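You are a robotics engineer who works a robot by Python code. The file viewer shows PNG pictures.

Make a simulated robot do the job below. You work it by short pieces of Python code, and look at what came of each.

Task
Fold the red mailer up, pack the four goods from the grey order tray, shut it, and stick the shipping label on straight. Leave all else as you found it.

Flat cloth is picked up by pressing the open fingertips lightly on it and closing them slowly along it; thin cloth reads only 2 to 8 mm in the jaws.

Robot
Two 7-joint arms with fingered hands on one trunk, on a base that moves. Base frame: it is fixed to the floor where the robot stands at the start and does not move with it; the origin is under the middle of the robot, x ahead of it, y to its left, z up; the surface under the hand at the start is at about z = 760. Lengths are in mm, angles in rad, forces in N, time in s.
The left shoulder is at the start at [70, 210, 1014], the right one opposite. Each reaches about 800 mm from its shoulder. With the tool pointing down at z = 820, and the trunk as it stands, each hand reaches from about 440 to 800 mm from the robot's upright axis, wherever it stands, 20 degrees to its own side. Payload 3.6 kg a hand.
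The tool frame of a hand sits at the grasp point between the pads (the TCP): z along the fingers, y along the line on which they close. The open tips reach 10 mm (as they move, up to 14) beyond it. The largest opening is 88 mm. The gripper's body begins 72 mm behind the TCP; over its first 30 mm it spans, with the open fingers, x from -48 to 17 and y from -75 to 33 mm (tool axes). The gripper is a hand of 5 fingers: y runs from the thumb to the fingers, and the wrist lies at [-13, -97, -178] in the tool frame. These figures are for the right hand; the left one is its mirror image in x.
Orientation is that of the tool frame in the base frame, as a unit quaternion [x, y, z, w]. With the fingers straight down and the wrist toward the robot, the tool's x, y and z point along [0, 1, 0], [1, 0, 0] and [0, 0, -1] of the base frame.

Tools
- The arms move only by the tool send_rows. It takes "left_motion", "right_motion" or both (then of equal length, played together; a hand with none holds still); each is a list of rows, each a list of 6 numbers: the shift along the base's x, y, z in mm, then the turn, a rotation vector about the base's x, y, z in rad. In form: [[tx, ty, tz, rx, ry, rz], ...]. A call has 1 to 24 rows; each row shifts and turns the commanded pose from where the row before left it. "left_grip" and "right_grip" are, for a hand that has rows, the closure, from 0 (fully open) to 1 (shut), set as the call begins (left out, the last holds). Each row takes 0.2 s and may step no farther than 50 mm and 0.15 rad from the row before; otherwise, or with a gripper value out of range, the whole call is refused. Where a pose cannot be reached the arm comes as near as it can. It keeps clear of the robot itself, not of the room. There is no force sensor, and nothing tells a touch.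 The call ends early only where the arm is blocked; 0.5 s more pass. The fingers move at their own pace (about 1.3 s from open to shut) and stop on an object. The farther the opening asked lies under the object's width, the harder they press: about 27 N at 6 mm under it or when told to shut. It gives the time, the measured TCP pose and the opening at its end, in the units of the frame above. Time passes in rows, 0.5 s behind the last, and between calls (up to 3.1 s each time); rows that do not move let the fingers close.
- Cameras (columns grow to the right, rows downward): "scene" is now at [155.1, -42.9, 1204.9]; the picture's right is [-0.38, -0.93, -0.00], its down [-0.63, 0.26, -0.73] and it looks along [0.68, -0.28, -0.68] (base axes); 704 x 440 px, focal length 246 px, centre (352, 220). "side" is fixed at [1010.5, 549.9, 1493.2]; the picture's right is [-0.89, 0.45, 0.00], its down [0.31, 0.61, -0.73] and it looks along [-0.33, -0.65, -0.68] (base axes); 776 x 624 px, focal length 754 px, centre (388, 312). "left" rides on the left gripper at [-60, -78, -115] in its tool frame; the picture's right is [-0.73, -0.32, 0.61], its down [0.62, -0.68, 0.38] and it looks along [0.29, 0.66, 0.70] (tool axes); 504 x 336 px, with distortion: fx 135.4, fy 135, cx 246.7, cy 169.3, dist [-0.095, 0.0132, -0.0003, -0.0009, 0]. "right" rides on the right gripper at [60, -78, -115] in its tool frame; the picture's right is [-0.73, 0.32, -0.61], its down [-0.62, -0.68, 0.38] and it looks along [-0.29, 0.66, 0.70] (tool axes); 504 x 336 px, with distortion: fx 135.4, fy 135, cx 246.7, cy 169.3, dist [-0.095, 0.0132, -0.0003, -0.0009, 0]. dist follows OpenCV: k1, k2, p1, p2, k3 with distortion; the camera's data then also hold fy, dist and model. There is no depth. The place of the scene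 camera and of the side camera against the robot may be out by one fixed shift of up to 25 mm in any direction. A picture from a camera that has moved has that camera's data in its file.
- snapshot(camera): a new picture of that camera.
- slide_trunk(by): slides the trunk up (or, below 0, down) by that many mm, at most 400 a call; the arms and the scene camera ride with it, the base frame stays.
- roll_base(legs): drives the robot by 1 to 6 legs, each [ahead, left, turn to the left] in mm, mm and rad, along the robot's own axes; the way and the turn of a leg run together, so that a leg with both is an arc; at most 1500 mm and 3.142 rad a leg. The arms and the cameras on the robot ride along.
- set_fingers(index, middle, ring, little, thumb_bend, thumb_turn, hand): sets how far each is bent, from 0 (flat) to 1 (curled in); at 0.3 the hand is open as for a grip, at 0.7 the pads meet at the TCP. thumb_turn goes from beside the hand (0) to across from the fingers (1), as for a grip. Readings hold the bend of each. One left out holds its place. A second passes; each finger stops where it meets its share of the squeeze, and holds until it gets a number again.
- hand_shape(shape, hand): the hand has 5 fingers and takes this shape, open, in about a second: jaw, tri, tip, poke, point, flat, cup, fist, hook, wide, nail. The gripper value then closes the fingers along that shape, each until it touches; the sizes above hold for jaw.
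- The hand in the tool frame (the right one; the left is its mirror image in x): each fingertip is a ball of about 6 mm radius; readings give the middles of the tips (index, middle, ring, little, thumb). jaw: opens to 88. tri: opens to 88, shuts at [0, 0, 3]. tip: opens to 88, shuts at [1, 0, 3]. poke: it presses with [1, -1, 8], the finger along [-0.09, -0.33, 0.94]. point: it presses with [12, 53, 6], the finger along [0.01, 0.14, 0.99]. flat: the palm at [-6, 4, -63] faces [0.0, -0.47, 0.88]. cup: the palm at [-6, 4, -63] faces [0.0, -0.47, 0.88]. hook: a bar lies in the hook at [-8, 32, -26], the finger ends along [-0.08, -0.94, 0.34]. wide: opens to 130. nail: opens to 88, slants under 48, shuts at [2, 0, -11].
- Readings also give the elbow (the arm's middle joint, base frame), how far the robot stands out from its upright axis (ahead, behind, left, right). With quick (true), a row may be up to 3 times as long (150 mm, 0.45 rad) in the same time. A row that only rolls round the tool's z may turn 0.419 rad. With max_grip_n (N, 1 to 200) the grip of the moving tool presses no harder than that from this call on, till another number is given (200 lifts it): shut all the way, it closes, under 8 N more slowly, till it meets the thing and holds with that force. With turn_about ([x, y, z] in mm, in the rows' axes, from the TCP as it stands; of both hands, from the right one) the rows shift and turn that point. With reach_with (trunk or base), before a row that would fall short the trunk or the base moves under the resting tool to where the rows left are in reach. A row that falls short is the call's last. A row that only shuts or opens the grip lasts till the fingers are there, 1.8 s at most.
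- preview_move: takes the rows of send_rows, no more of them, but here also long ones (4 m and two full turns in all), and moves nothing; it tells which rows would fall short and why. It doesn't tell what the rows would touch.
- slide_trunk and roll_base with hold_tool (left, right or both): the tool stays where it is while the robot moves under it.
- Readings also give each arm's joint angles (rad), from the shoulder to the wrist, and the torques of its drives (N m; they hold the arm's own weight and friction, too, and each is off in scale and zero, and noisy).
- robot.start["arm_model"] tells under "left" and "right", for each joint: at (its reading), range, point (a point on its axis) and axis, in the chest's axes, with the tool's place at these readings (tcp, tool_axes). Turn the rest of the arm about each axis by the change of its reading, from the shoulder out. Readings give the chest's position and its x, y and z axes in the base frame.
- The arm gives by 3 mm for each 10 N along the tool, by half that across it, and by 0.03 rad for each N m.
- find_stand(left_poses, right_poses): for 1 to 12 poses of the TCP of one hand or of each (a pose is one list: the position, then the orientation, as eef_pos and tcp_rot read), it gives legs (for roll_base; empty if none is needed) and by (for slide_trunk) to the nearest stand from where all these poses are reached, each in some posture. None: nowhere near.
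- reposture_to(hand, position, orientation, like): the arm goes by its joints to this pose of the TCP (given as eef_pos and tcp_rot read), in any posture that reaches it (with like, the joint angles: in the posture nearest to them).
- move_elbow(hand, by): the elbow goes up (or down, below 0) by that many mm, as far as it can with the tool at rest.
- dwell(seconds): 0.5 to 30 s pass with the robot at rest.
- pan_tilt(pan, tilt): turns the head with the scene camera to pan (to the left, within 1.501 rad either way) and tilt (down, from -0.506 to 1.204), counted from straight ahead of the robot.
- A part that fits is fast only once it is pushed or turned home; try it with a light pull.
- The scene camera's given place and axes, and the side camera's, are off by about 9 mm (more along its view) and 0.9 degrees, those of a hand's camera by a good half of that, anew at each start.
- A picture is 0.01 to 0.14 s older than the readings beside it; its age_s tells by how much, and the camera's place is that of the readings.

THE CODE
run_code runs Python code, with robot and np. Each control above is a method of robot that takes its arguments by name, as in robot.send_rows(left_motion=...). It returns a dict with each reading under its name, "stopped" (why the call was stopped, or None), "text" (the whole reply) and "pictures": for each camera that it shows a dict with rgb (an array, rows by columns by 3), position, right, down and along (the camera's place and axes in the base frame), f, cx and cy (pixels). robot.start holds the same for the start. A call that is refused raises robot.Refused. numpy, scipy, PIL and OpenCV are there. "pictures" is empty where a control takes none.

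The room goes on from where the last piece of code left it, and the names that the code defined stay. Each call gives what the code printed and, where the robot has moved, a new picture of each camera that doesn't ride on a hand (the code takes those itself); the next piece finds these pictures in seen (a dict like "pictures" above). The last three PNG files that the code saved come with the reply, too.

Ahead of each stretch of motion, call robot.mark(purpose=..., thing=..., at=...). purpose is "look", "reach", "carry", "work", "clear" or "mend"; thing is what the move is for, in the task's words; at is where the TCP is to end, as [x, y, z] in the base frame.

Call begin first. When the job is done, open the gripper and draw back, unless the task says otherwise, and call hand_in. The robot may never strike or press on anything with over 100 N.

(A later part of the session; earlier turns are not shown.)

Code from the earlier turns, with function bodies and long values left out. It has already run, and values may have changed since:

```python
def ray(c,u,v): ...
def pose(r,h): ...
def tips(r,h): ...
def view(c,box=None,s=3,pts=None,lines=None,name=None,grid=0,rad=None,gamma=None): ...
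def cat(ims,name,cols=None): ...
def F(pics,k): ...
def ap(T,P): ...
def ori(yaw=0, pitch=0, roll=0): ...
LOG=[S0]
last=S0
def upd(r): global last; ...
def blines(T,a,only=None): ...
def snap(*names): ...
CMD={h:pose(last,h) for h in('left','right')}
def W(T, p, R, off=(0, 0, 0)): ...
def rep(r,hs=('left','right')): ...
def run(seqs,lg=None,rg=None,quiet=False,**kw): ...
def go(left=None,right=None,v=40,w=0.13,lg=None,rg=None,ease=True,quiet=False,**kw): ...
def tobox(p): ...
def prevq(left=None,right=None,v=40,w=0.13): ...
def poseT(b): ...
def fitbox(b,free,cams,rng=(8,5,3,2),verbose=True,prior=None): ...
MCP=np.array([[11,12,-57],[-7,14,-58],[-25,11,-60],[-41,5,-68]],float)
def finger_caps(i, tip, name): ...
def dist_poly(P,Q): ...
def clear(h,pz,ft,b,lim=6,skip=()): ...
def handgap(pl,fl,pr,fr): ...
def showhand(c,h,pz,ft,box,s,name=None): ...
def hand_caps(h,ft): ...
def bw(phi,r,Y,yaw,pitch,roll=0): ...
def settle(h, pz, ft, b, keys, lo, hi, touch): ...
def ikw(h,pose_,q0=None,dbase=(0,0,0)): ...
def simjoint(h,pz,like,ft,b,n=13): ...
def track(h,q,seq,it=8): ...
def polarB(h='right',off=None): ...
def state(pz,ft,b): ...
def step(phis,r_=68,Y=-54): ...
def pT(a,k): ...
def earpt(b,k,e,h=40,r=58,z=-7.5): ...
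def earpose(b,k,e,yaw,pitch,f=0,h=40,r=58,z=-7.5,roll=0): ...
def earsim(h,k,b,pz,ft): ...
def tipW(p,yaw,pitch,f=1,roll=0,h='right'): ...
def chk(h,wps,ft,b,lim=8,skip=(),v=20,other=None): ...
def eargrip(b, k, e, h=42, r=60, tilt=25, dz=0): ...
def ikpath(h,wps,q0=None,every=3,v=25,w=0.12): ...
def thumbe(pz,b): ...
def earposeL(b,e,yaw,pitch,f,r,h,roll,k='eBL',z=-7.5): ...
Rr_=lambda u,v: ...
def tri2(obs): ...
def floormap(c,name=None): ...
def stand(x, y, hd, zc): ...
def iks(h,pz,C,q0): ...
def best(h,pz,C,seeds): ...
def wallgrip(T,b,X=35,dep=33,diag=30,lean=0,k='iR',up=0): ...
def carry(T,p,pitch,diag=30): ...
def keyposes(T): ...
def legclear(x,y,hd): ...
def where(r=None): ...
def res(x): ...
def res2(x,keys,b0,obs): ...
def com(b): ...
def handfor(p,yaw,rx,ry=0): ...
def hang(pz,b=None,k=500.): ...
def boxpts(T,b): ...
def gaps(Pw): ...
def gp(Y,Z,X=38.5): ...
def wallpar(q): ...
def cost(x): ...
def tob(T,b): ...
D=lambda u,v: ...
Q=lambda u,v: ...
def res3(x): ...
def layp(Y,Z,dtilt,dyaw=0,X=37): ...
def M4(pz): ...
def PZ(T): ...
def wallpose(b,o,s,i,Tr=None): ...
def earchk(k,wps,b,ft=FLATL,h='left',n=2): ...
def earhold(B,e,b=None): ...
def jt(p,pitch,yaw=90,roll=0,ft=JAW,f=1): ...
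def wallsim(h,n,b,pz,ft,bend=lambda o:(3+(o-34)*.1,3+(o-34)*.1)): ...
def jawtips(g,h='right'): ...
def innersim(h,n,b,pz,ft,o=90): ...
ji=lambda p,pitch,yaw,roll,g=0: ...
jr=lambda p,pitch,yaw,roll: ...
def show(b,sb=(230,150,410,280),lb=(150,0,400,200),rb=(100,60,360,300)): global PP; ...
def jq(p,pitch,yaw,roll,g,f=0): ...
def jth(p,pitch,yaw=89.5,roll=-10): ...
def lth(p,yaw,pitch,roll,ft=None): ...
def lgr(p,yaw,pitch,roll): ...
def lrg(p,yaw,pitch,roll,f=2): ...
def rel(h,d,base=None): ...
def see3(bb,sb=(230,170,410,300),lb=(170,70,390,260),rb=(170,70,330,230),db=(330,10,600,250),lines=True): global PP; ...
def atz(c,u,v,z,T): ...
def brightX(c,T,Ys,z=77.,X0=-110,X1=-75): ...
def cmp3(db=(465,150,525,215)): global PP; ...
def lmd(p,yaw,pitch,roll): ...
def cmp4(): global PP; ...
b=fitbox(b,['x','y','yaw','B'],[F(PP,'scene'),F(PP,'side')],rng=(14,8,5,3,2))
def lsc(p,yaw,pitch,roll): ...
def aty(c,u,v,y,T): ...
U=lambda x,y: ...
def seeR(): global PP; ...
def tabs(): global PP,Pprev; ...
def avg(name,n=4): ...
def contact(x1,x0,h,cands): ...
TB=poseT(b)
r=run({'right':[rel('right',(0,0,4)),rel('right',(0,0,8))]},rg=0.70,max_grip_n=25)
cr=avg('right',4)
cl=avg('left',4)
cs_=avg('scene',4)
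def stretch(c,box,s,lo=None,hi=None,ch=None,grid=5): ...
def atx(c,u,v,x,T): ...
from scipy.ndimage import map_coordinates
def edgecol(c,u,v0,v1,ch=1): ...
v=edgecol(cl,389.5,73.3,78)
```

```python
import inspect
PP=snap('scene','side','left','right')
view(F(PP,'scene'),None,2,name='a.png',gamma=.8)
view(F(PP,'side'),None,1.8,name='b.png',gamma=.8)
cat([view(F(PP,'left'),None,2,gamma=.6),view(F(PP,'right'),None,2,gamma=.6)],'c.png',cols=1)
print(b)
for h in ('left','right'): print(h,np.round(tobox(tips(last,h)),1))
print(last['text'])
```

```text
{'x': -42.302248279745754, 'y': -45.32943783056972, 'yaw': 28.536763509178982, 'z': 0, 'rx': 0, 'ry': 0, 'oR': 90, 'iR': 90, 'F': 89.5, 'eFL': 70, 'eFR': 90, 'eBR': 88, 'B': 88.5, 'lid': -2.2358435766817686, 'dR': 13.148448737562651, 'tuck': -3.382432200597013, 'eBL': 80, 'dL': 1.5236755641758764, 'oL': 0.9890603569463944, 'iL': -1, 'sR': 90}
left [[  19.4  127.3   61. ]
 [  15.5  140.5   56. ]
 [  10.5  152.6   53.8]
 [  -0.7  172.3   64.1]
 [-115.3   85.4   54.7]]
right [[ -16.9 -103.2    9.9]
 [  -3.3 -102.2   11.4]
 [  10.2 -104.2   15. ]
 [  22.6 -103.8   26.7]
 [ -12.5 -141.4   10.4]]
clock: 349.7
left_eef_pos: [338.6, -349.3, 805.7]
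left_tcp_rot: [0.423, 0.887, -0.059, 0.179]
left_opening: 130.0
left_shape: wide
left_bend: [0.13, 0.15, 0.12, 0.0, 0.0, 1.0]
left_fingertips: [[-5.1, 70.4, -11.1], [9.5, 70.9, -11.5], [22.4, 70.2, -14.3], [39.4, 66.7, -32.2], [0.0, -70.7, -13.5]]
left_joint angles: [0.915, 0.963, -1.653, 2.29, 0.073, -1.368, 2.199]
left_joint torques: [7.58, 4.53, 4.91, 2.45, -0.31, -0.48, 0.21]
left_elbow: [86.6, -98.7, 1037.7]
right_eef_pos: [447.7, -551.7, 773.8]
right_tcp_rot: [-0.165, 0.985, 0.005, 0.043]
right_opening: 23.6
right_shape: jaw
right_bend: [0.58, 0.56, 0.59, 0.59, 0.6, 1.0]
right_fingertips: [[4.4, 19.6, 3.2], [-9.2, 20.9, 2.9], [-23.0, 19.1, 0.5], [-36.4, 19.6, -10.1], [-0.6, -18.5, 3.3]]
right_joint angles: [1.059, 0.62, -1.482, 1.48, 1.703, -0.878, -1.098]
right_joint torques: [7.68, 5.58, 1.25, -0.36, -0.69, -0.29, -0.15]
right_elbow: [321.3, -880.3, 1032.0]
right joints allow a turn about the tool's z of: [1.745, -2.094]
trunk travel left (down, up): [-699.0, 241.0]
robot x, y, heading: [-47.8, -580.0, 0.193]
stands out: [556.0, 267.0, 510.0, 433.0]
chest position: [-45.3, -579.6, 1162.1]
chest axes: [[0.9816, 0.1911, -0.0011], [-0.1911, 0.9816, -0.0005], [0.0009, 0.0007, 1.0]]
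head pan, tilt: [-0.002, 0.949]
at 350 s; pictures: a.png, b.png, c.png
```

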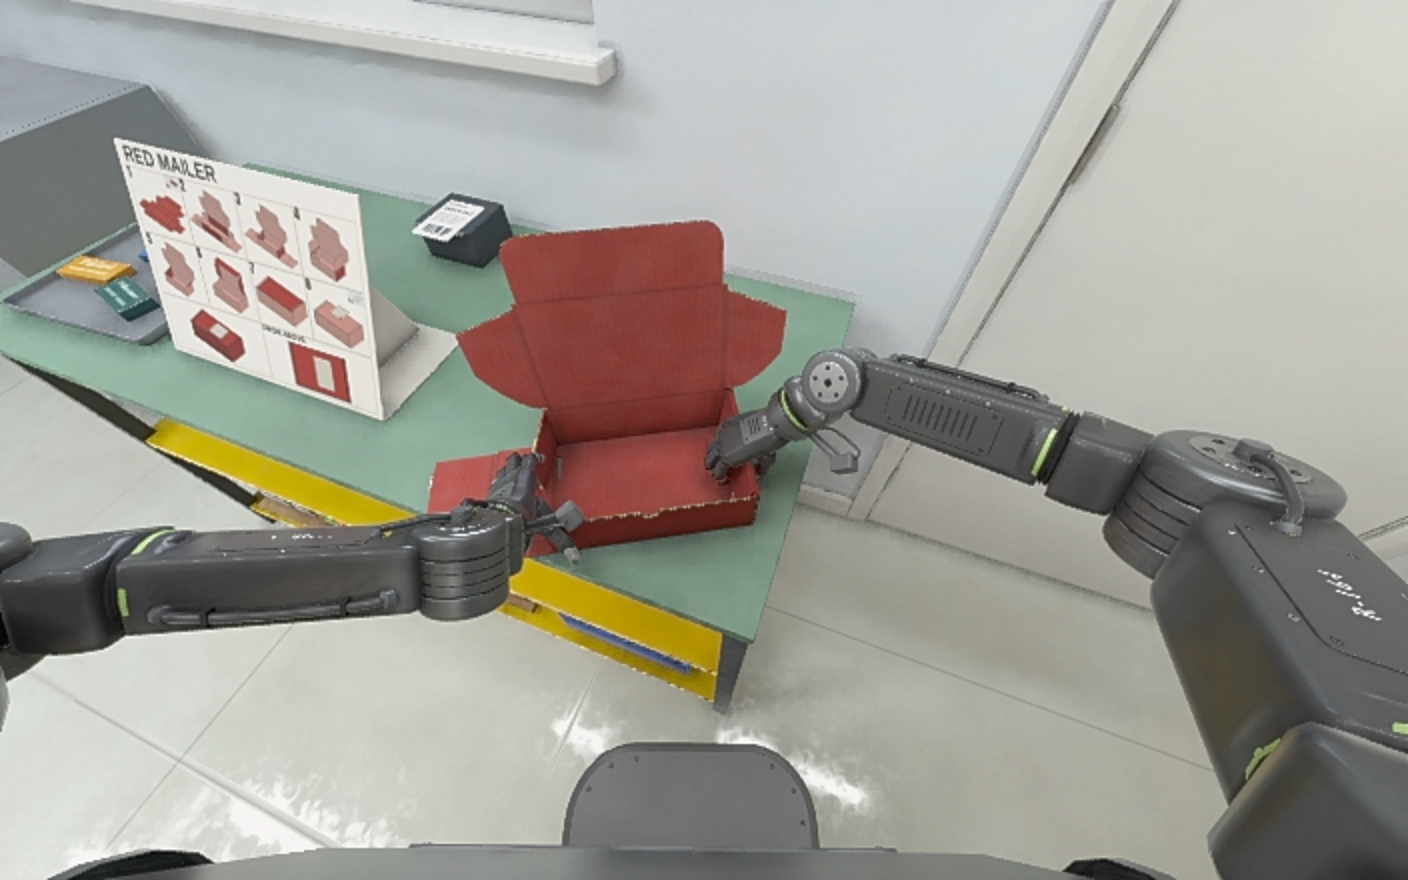

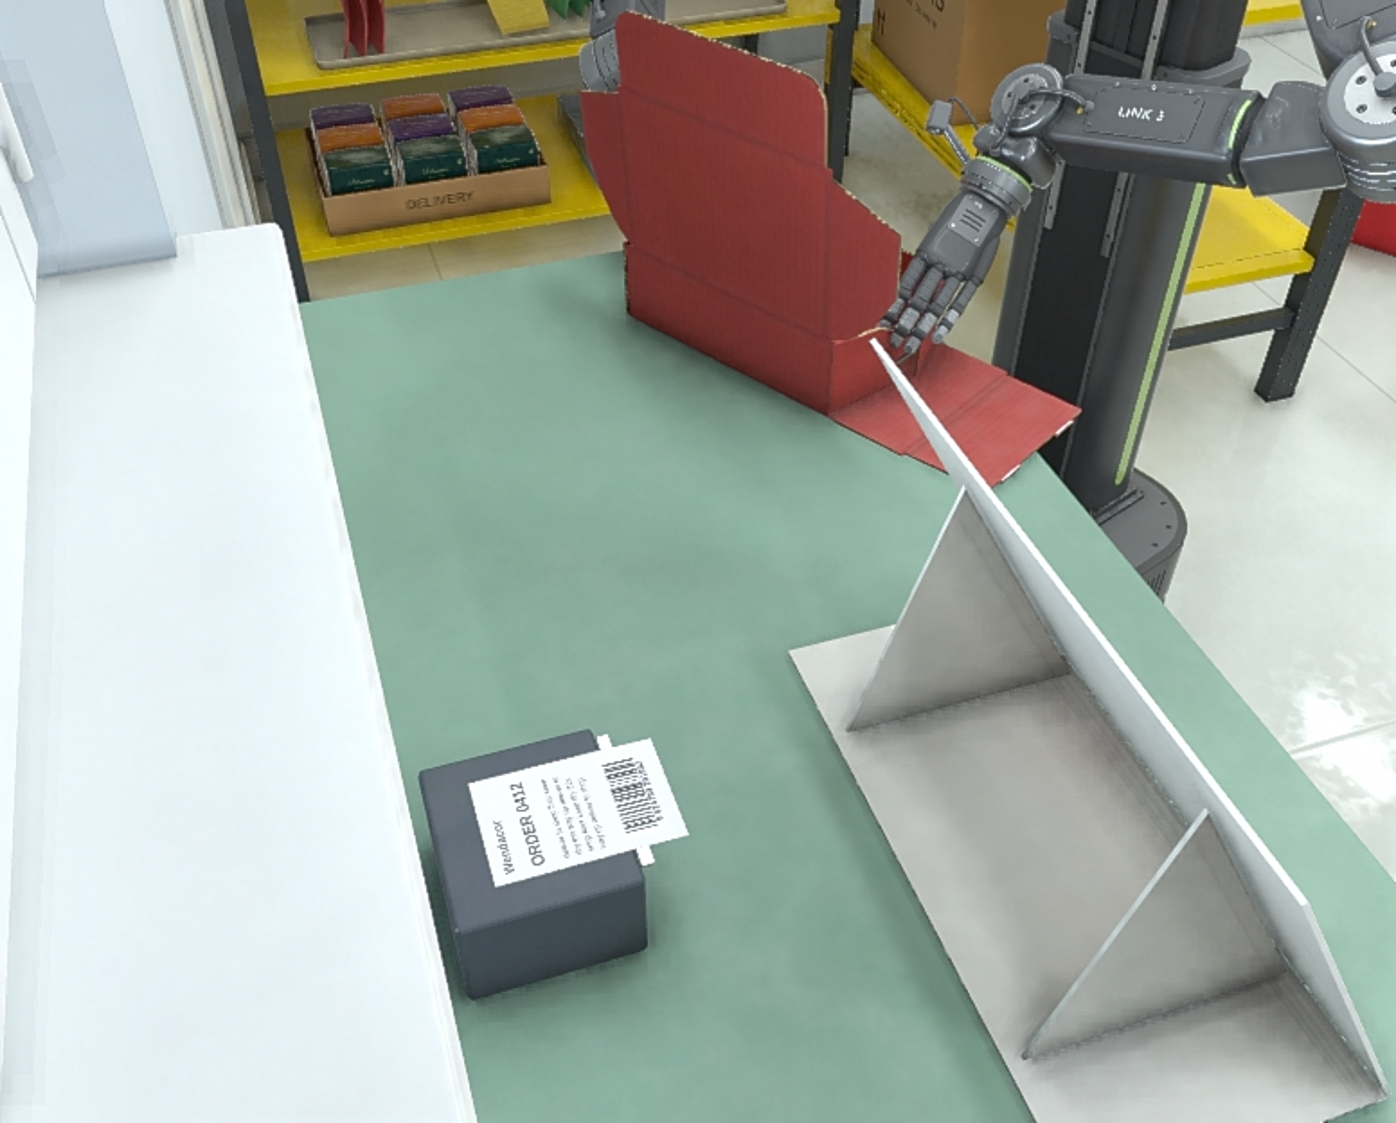

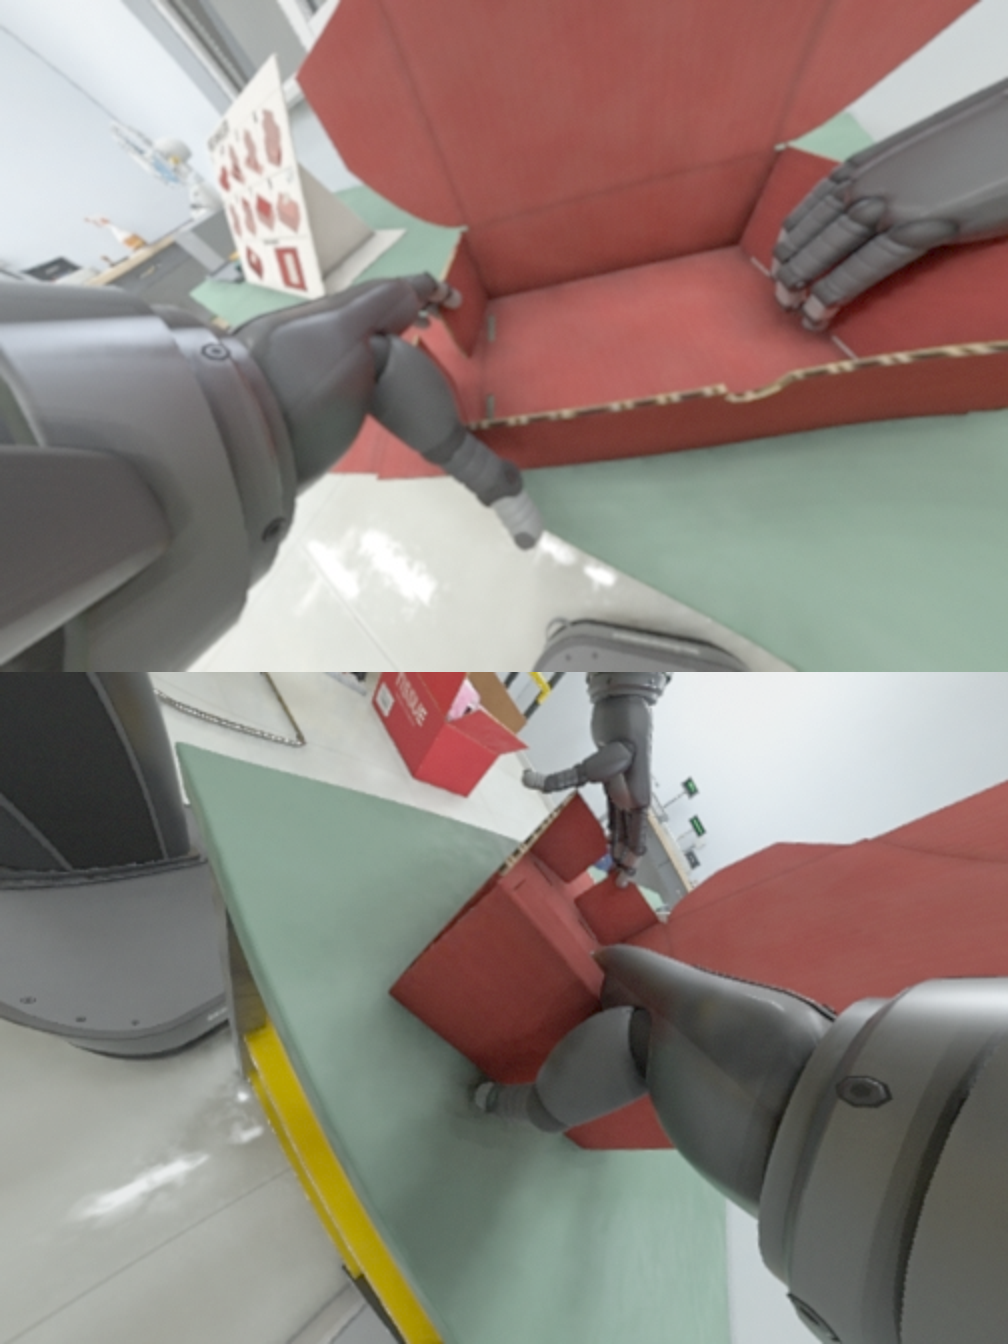

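```python
print(MCP)
cr=avg('right',6); cl=avg('left',6); cs=avg('scene',6)
cat([view(cr,(225,80,335,220),7,gamma=.5,grid=10),view(cl,(365,60,470,195),7.2,gamma=.5,grid=10)],'a.png')
pr=pose(last,'right'); fr=last['right_fingertips']
POKE=np.array([[-1,-1,2],[9,-5,-45],[22,-5,-48],[34,-5,-52],[0,-38,-30.]])
for yaw,pitch,roll in [(0,20,0),(-15,25,0),(-30,25,0),(-45,25,0),(-20,30,-10),(-30,20,-10),(-60,20,-20)]:
    pz=W(TB,(-64,-119.5,88),ori(yaw,pitch,roll),(-1,-1,2))
    q,ep,er,mg,pts=ikw('left',pz,np.array(last['left_joint angles']))
    print((yaw,pitch,roll),handgap(pz,POKE,pr,fr),f'ep{ep:.0f} mg{mg:.2f}',q,clear('left',pz,POKE,b,lim=10))
```

```text
[[ 11.  12. -57.]
 [ -7.  14. -58.]
 [-25.  11. -60.]
 [-41.   5. -68.]]
(0, 20, 0) index-palm 11 ep0 mg0.00 [ 1.86 -0.37 -2.4   1.85  0.9  -1.41  2.66] eFR:index 6 | oR:index 2 | sR:index 1 | iR:index 1
(-15, 25, 0) index-palm 12 ep0 mg0.25 [-0.01 -0.13 -0.81  1.97 -0.74 -1.16  0.63] eFR:index 6 | oR:index 2 | sR:index 1 | iR:index 1
(-30, 25, 0) index-palm 13 ep0 mg0.26 [ 0.21  0.15 -0.94  2.04 -0.37 -1.16  0.67] eFR:index 6 | oR:index 2 | sR:index 1 | iR:index 1
(-45, 25, 0) index-palm 14 ep0 mg0.40 [ 0.7   0.46 -1.35  2.06 -0.07 -1.02  1.  ] eFR:index 6 | oR:index 2 | sR:index 1 | iR:index 1
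(-20, 30, -10) index-palm 15 ep0 mg0.39 [ 0.04  0.06 -0.86  2.02 -0.61 -1.03  0.86] eFR:index 6 | oR:index 2 | sR:index 1 | iR:index 1
(-30, 20, -10) index-palm 10 ep0 mg0.20 [ 0.62  0.38 -1.26  2.05 -0.08 -1.22  1.19] eFR:index 6 | oR:index 2 | sR:index 1 | iR:index 1
(-60, 20, -20) middle-palm 9 ep0 mg0.61 [ 1.01  0.59 -1.54  1.9   0.6  -0.48  0.92] eFR:index 6 | oR:index 2 | sR:index 1 | iR:index 1
at 350 s; pictures: a.png
```

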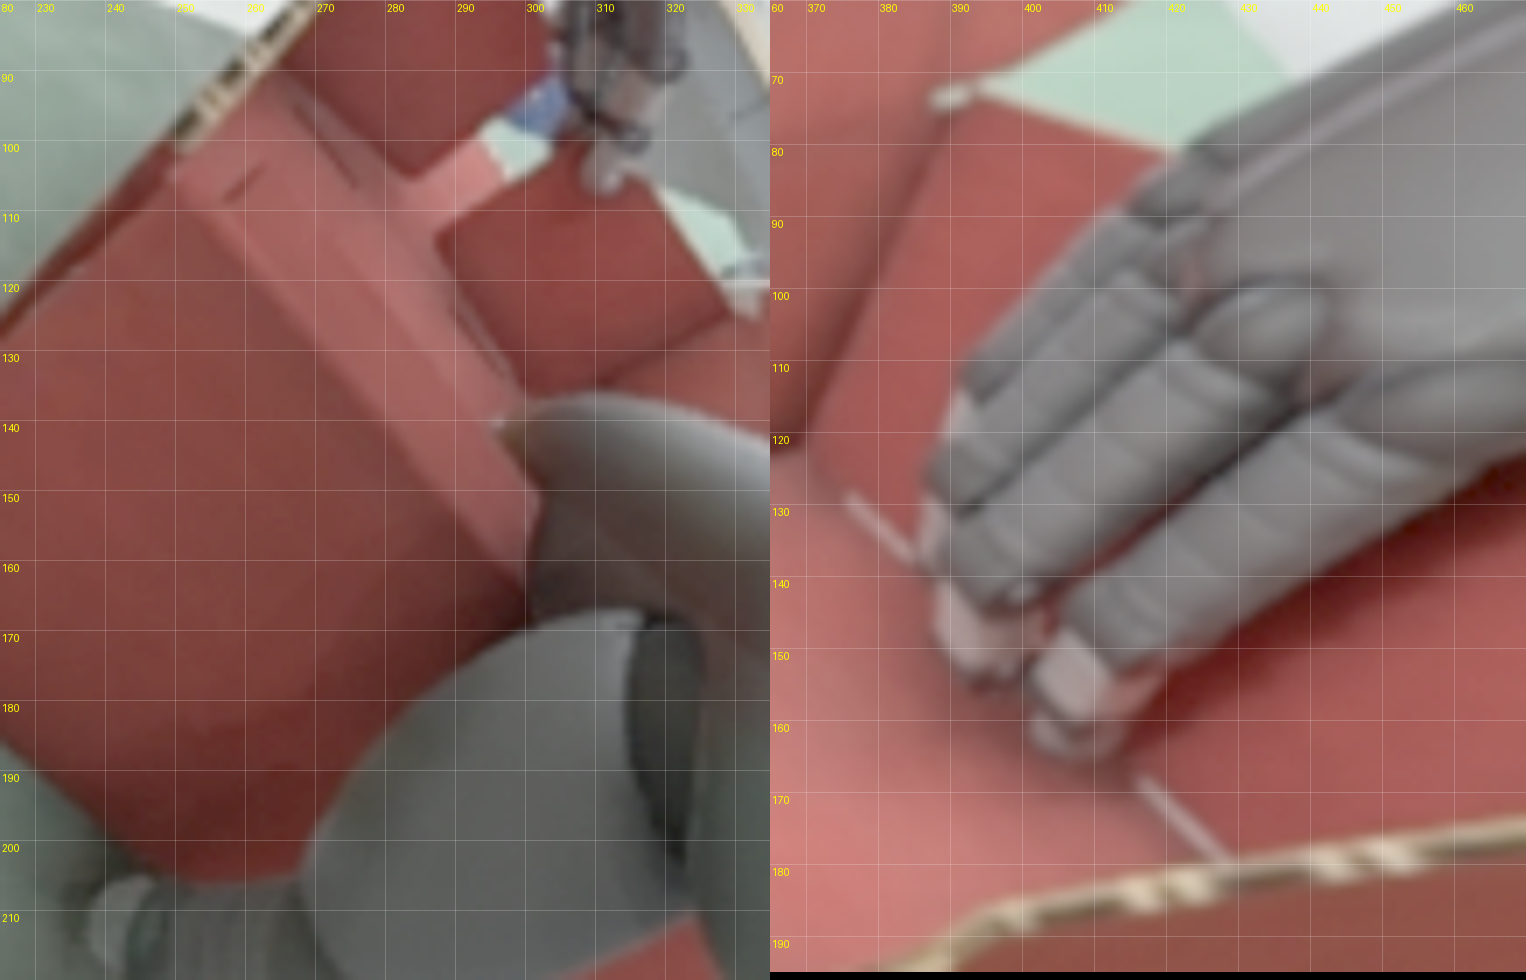

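```python
pl1=rel('left',(-20,0,27))
print(prevq(left=[pl1],v=10))
robot.mark(purpose='work',thing='right side wall of the red mailer (pinch it)',at=list(map(float,rel('right',(0,0,3))[0])))
go(right=[rel('right',(0,0,3))],rg=1.0,max_grip_n=25)
go(right=[CMD['right']],rg=1.0,quiet=True)
print(last['right_opening'],last['clock'])
robot.mark(purpose='clear',thing='back ear of the red mailer',at=list(map(float,pl1[0])))
go(left=[pl1],v=8)
PP=snap('scene','side','left','right')
cat([view(F(PP,'scene'),(210,170,410,300),4,gamma=.7),view(F(PP,'side'),(400,80,620,280),2.6,gamma=.7)],'a.png')
cat([view(F(PP,'right'),(180,20,360,230),4,gamma=.55),view(F(PP,'left'),(180,50,504,260),3,gamma=.6)],'b.png')
```

```text
5 rows: every row is in reach
right tcp(box) [ -13.24 -122.95   13.99] err [-0.05 -0.85  1.84] rot err [-0.01  0.   -0.  ] open 16.2 q [1.059, 0.621, -1.482, 1.484, 1.702, -0.88, -1.096] tau [9.87, 4.36, 2.37, 0.54, -0.5, -0.17, 0.02]
10.3 351.6
left tcp(box) [-66.68 106.37  72.39] err [-0.3  -0.6   1.48] rot err [ 0.01  0.01 -0.  ] open 129.7 q [1.412, 0.89, -2.173, 2.403, 0.159, -1.412, 2.51] tau [10.38, 0.17, 5.37, 2.8, -0.55, -0.61, 0.15]
at 353 s; pictures: scene, side, a.png, b.png
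```

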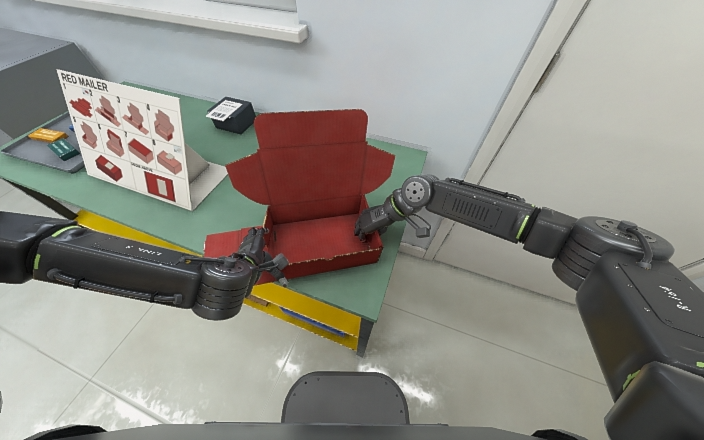

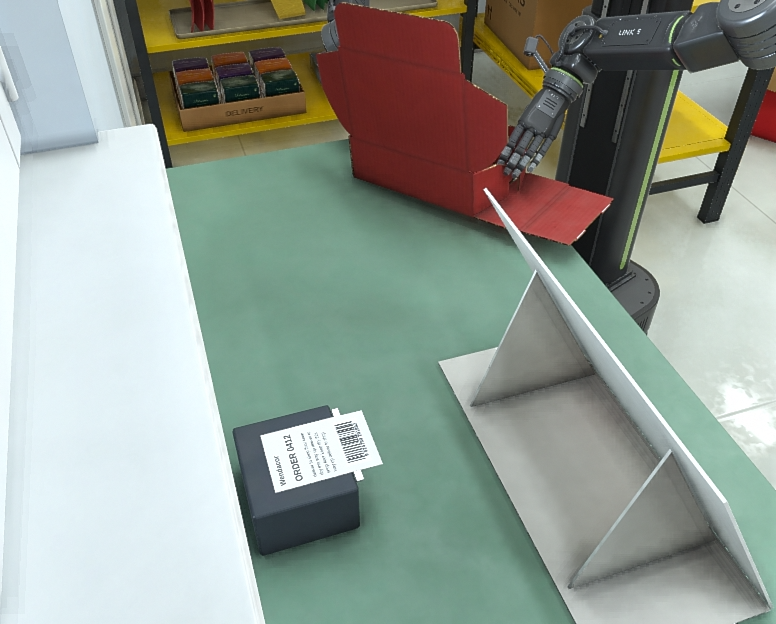

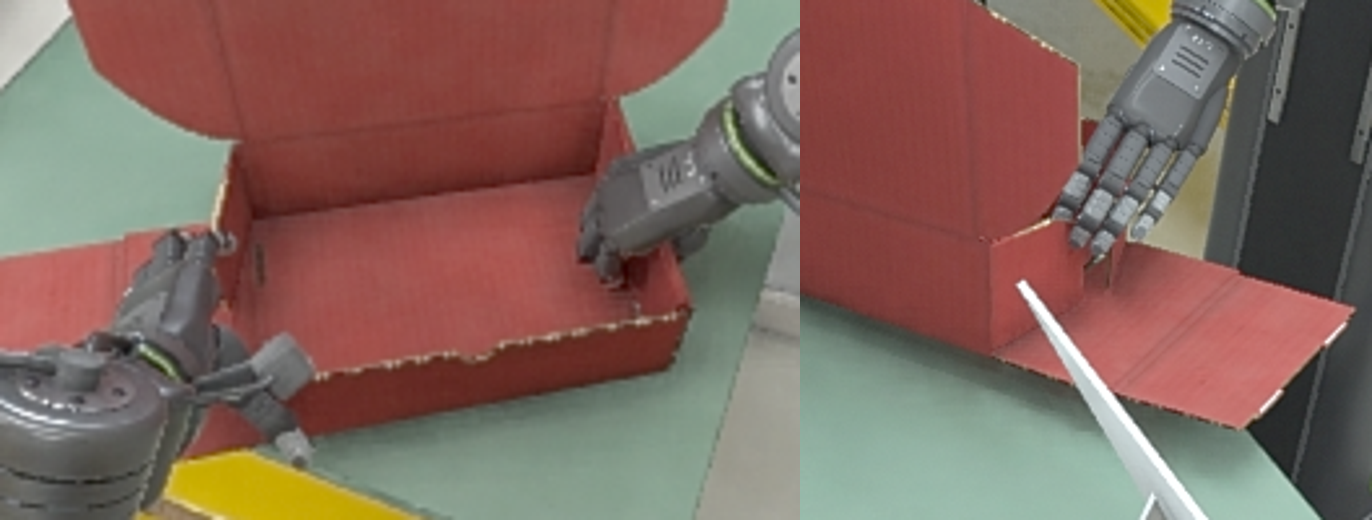

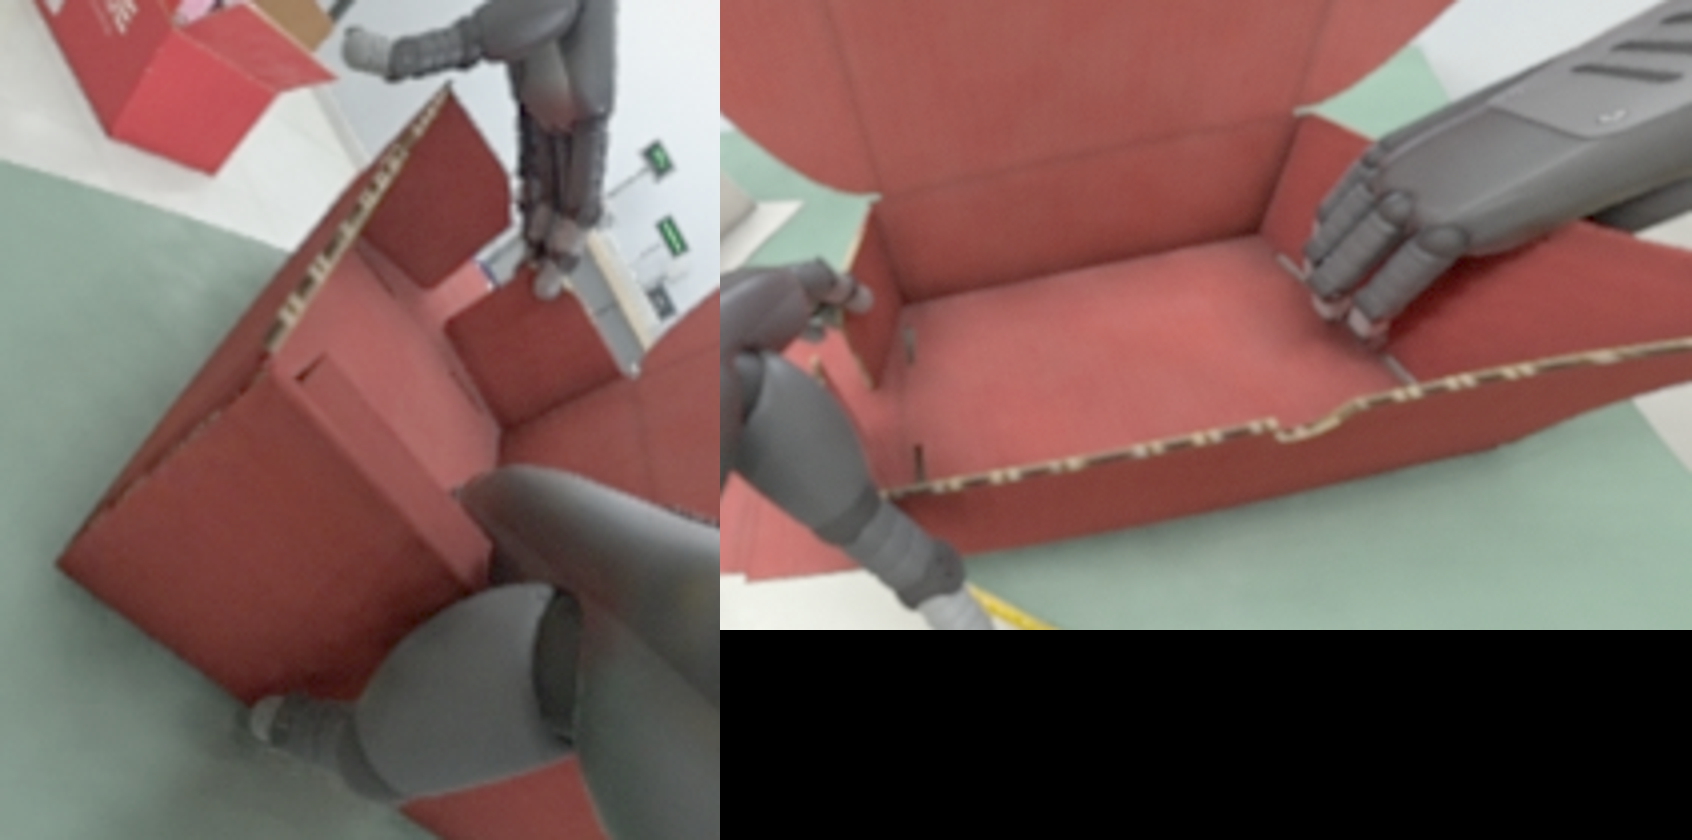

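```python
print(np.round(tobox(tips(last,'left')),1))
tp=tips(last,'left')
cat([view(F(PP,'side'),(470,130,550,215),8,pts=tp,rad=6,gamma=.7,grid=5),view(F(PP,'left'),(175,120,250,200),8,pts=tp,rad=6,gamma=.55,grid=5),view(F(PP,'right'),(260,35,350,135),6.8,pts=tp,rad=6,gamma=.6,grid=10)],'a.png')
```

```text
[[  -2.1  130.2   88. ]
 [  -5.3  143.5   81.2]
 [  -9.7  154.7   80.2]
 [ -21.   174.4   90.4]
 [-135.5   86.5   81.7]]
at 353 s; pictures: a.png
```

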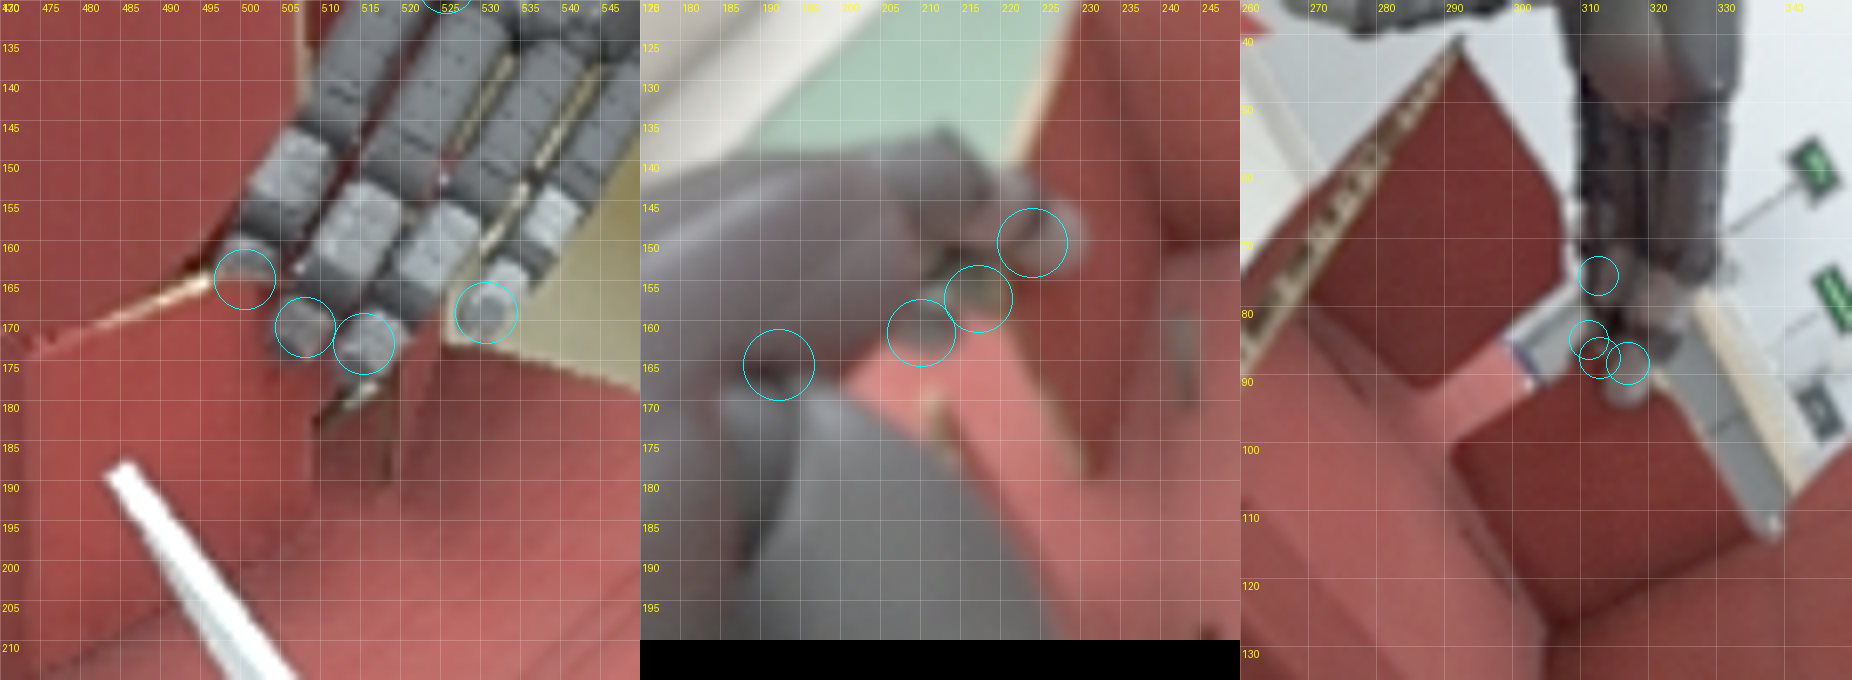

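```python
b1=dict(b); b1.update(rx=4.5,z=9.5,yaw=b['yaw']+3,x=b['x']-5)
b1=fitbox(b1,['x','y','yaw','z','rx','ry','B','oL'],[F(PP,'scene'),F(PP,'side'),F(PP,'left')],rng=(10,6,3,2))
L=blines(poseT(b1),b1)
cat([view(F(PP,'scene'),(190,100,410,300),4,lines=L,gamma=.7),view(F(PP,'side'),(310,0,620,280),2.86,lines=L,gamma=.7)],'a.png')
cat([view(F(PP,'right'),(180,20,360,230),4,lines=L,gamma=.55),view(F(PP,'left'),(180,50,504,260),3,lines=L,gamma=.6)],'b.png')
```

```text
n [123, 58, 55] med 0.45 {'x': (-51.4, 0.4), 'y': (-47.4, 0.4), 'yaw': (33.2, 0.1), 'z': (10.4, 0.4), 'rx': (5.3, 0.1), 'ry': (0.6, 0.3), 'B': (88.9, 0.3), 'oL': (1.9, 0.7)}
at 353 s; pictures: a.png, b.png
```

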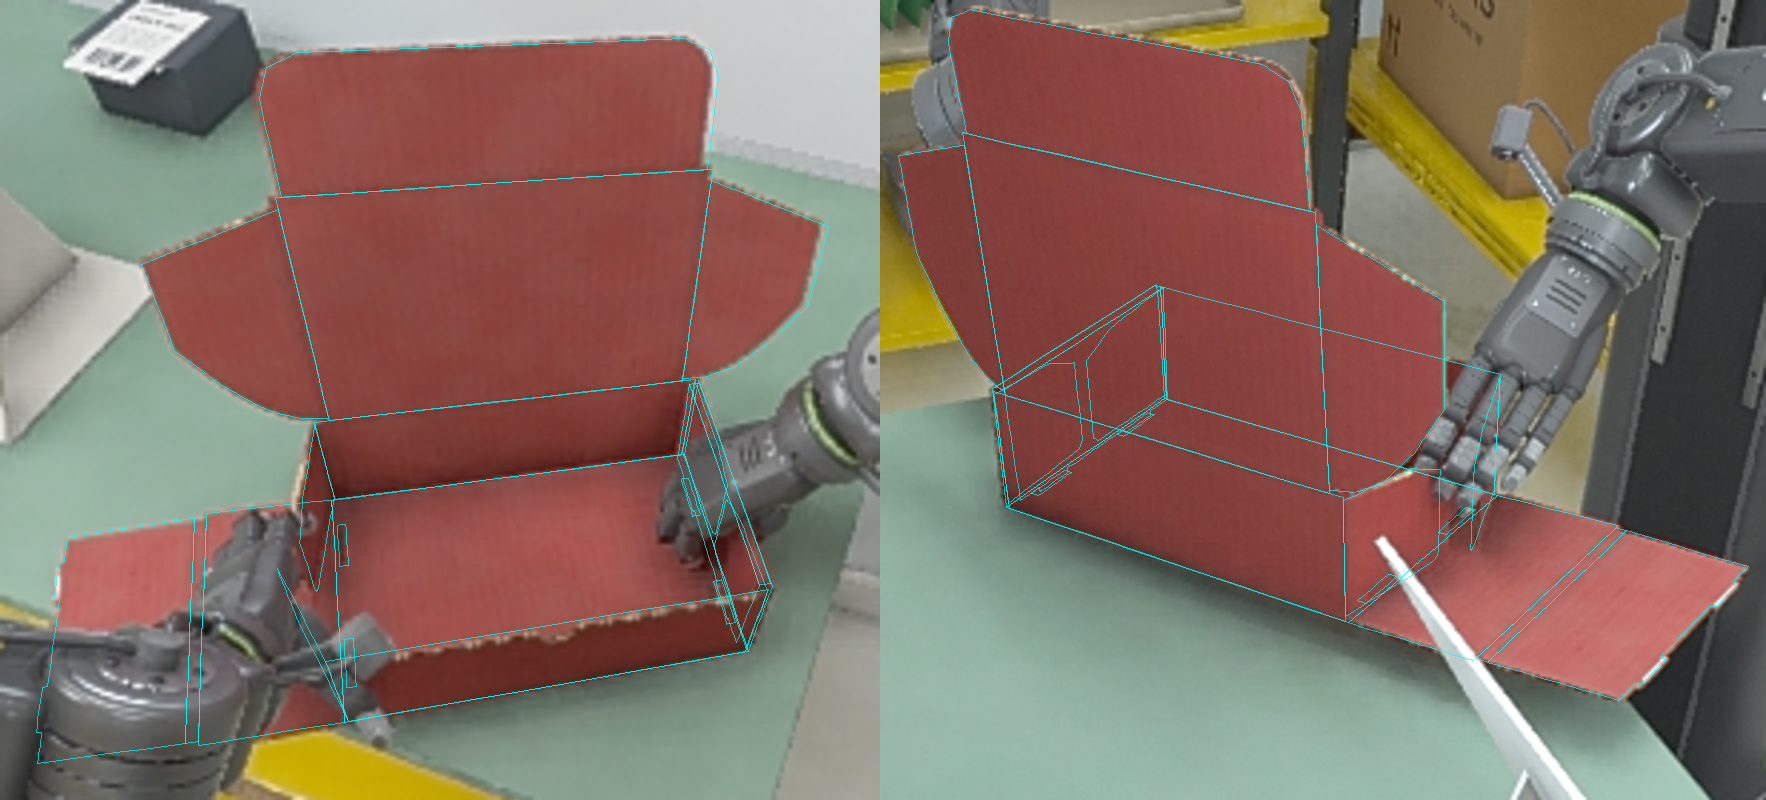

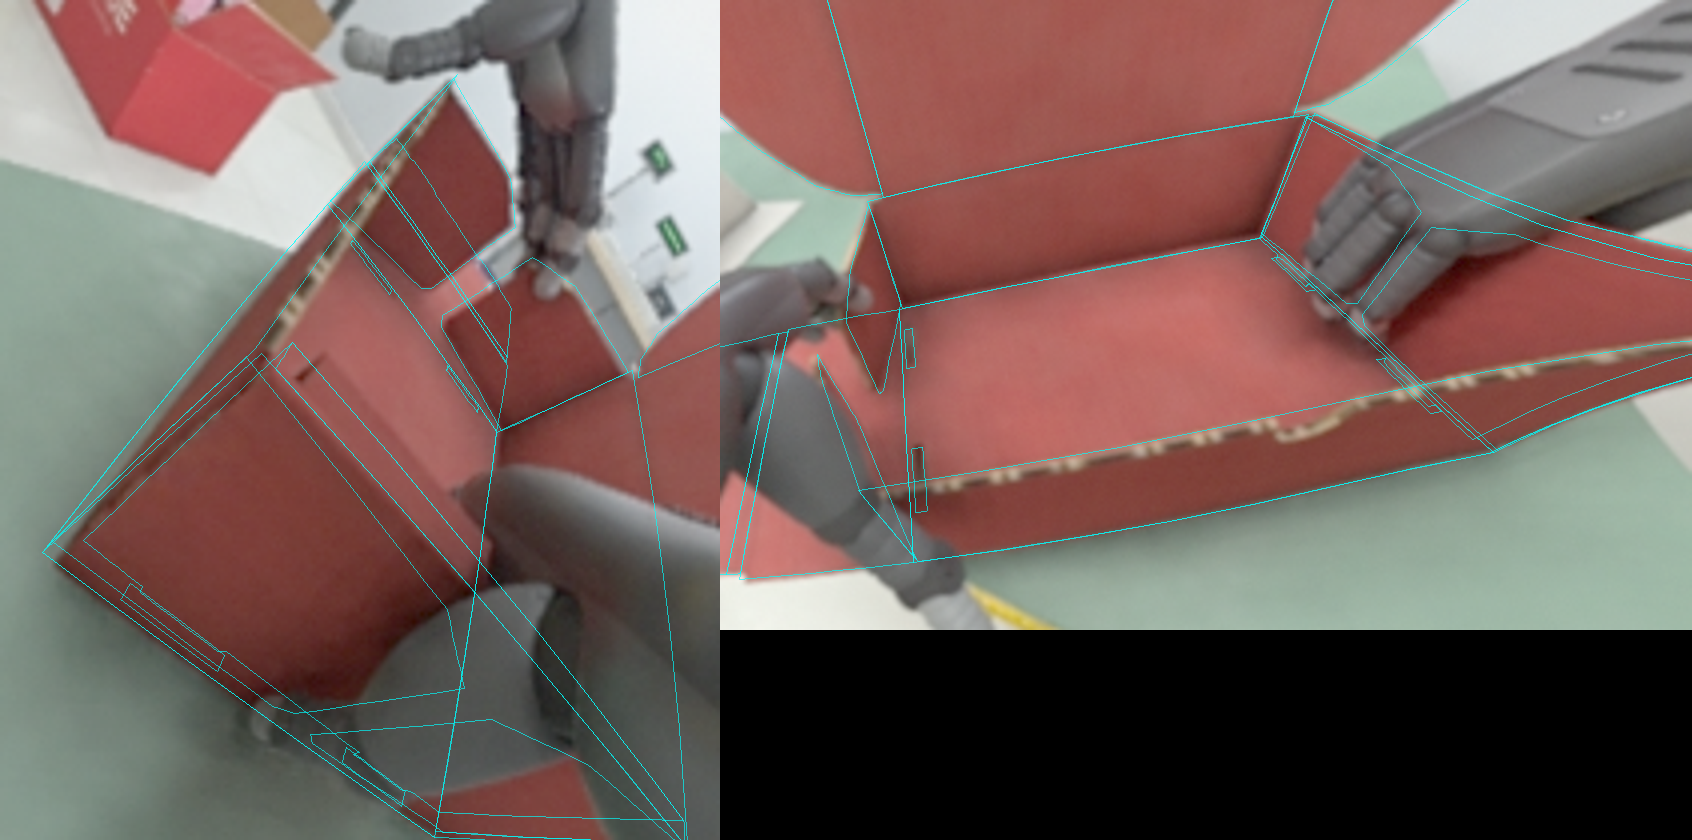

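```python
cr2=avg('right',6); cl2=avg('left',6)
cat([view(cr2,(225,80,335,220),7,gamma=.5,grid=10),view(cl2,(350,70,455,200),7.5,gamma=.5,grid=10)],'a.png')
for r in LOG:
    if 'left_bend' in r and r.get('left_shape') not in ('jaw','wide','flat') : print(r['clock'],r.get('left_shape'),r['left_bend'],r['left_fingertips'])
```

```text
299.4 fingers [0.07, 0.09, 0.04, 0.03, 0.0, 1.0] [[-9.0, 75.0, -14.8], [9.0, 79.2, -7.5], [26.9, 78.6, -16.5], [43.8, 61.3, -28.8], [0.2, -70.5, -13.5]]
303.6 fingers [0.07, 0.08, 0.04, 0.03, 0.0, 1.0] [[-9.0, 75.0, -14.8], [10.2, 79.9, -8.4], [25.9, 78.1, -15.9], [43.8, 61.3, -28.8], [0.2, -70.5, -13.5]]
305.0 fingers [0.07, 0.08, 0.03, 0.03, 0.0, 1.0] [[-9.0, 75.0, -14.8], [10.2, 79.9, -8.4], [27.2, 78.6, -16.0], [43.8, 61.3, -28.8], [0.2, -70.5, -13.5]]
306.5 fingers [0.07, 0.08, 0.03, 0.03, 0.0, 1.0] [[-9.0, 75.0, -14.8], [10.2, 79.9, -8.4], [27.2, 78.6, -16.0], [43.8, 61.3, -28.8], [0.2, -70.5, -13.5]]
307.8 fingers [0.07, 0.08, 0.0, 0.03, 0.0, 1.0] [[-9.0, 75.0, -14.8], [10.2, 79.9, -8.4], [27.2, 81.5, -20.6], [43.8, 61.3, -28.8], [0.2, -70.5, -13.5]]
309.1 fingers [0.07, 0.08, 0.06, 0.03, 0.0, 1.0] [[-9.0, 75.0, -14.8], [10.2, 79.9, -8.4], [27.8, 77.3, -14.7], [43.8, 61.3, -28.8], [0.2, -70.5, -13.5]]
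311.8 fingers [0.07, 0.08, 0.01, 0.03, 0.2, 1.0] [[-9.0, 75.0, -14.8], [10.2, 79.9, -8.4], [29.0, 79.8, -18.0], [43.8, 61.3, -28.8], [16.5, -56.4, -3.9]]
313.6 fingers [0.07, 0.08, 0.01, 0.03, 0.24, 1.0] [[-9.0, 75.0, -14.8], [10.2, 79.9, -8.4], [27.7, 79.8, -17.3], [43.8, 61.3, -28.8], [12.0, -57.7, -4.2]]
314.8 fingers [0.07, 0.08, 0.0, 0.03, 0.24, 1.0] [[-9.0, 75.0, -14.8], [10.2, 79.9, -8.4], [26.7, 81.0, -17.3], [43.8, 61.3, -28.8], [12.0, -57.7, -4.2]]
316.3 fingers [0.07, 0.08, 0.0, 0.03, 0.16, 1.0] [[-9.0, 75.0, -14.8], [10.2, 79.9, -8.4], [26.9, 80.8, -19.1], [43.8, 61.3, -28.8], [19.8, -56.0, -6.1]]
317.8 fingers [0.07, 0.08, 0.04, 0.03, 0.24, 1.0] [[-9.0, 75.0, -14.8], [10.2, 79.9, -8.4], [26.8, 77.6, -15.5], [43.8, 61.3, -28.8], [12.2, -57.4, -4.1]]
at 353 s; pictures: a.png
```

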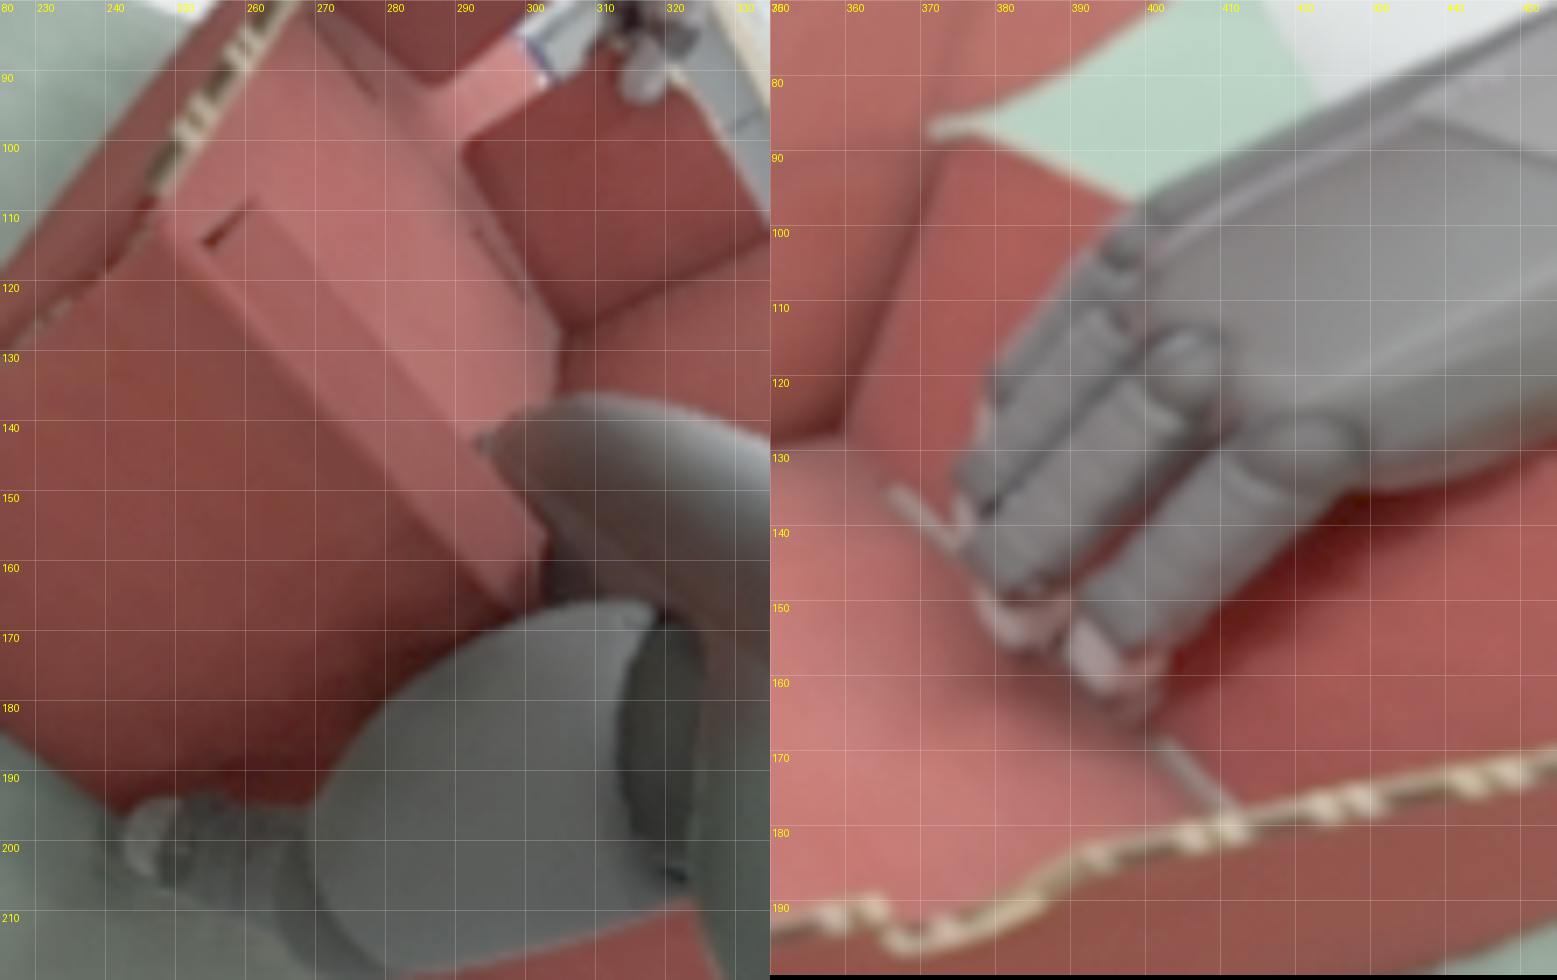

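```python
robot.mark(purpose='mend',thing='back ear of the red mailer caught between two fingers',at=list(map(float,CMD['left'][0])))
r=upd(robot.set_fingers(index=0.0,hand='left')); print(r['left_fingertips'],r['right_opening'],r['right_fingertips'])
PP=snap('scene','side','left','right')
b1.update(rx=2.5,z=5)
b1=fitbox(b1,['x','y','yaw','z','rx','ry','B','oL'],[F(PP,'scene'),F(PP,'side'),F(PP,'left')],rng=(10,6,3,2))
L=blines(poseT(b1),b1)
cat([view(F(PP,'scene'),(190,100,410,300),4,lines=L,gamma=.7),view(F(PP,'side'),(310,0,620,280),2.86,lines=L,gamma=.7)],'a.png')
cat([view(F(PP,'right'),(180,20,360,230),4,gamma=.55),view(F(PP,'left'),(180,50,504,260),3,gamma=.6)],'b.png')
```

```text
[[-17.3, 74.2, -18.1], [4.0, 67.9, -9.9], [22.4, 70.2, -14.3], [39.4, 66.7, -32.2], [-0.1, -71.1, -13.0]] 10.3 [[4.4, 11.6, 1.7], [-9.2, 13.3, 1.5], [-23.3, 13.7, -0.4], [-35.7, 13.9, -10.0], [-0.4, -5.3, 1.1]]
n [121, 68, 56] med 0.43 {'x': (-51.5, 0.4), 'y': (-48.2, 0.5), 'yaw': (33.7, 0.1), 'z': (9.1, 0.5), 'rx': (4.6, 0.2), 'ry': (0.8, 0.3), 'B': (85.1, 0.3), 'oL': (2.6, 0.7)}
at 355 s; pictures: scene, side, a.png, b.png
```

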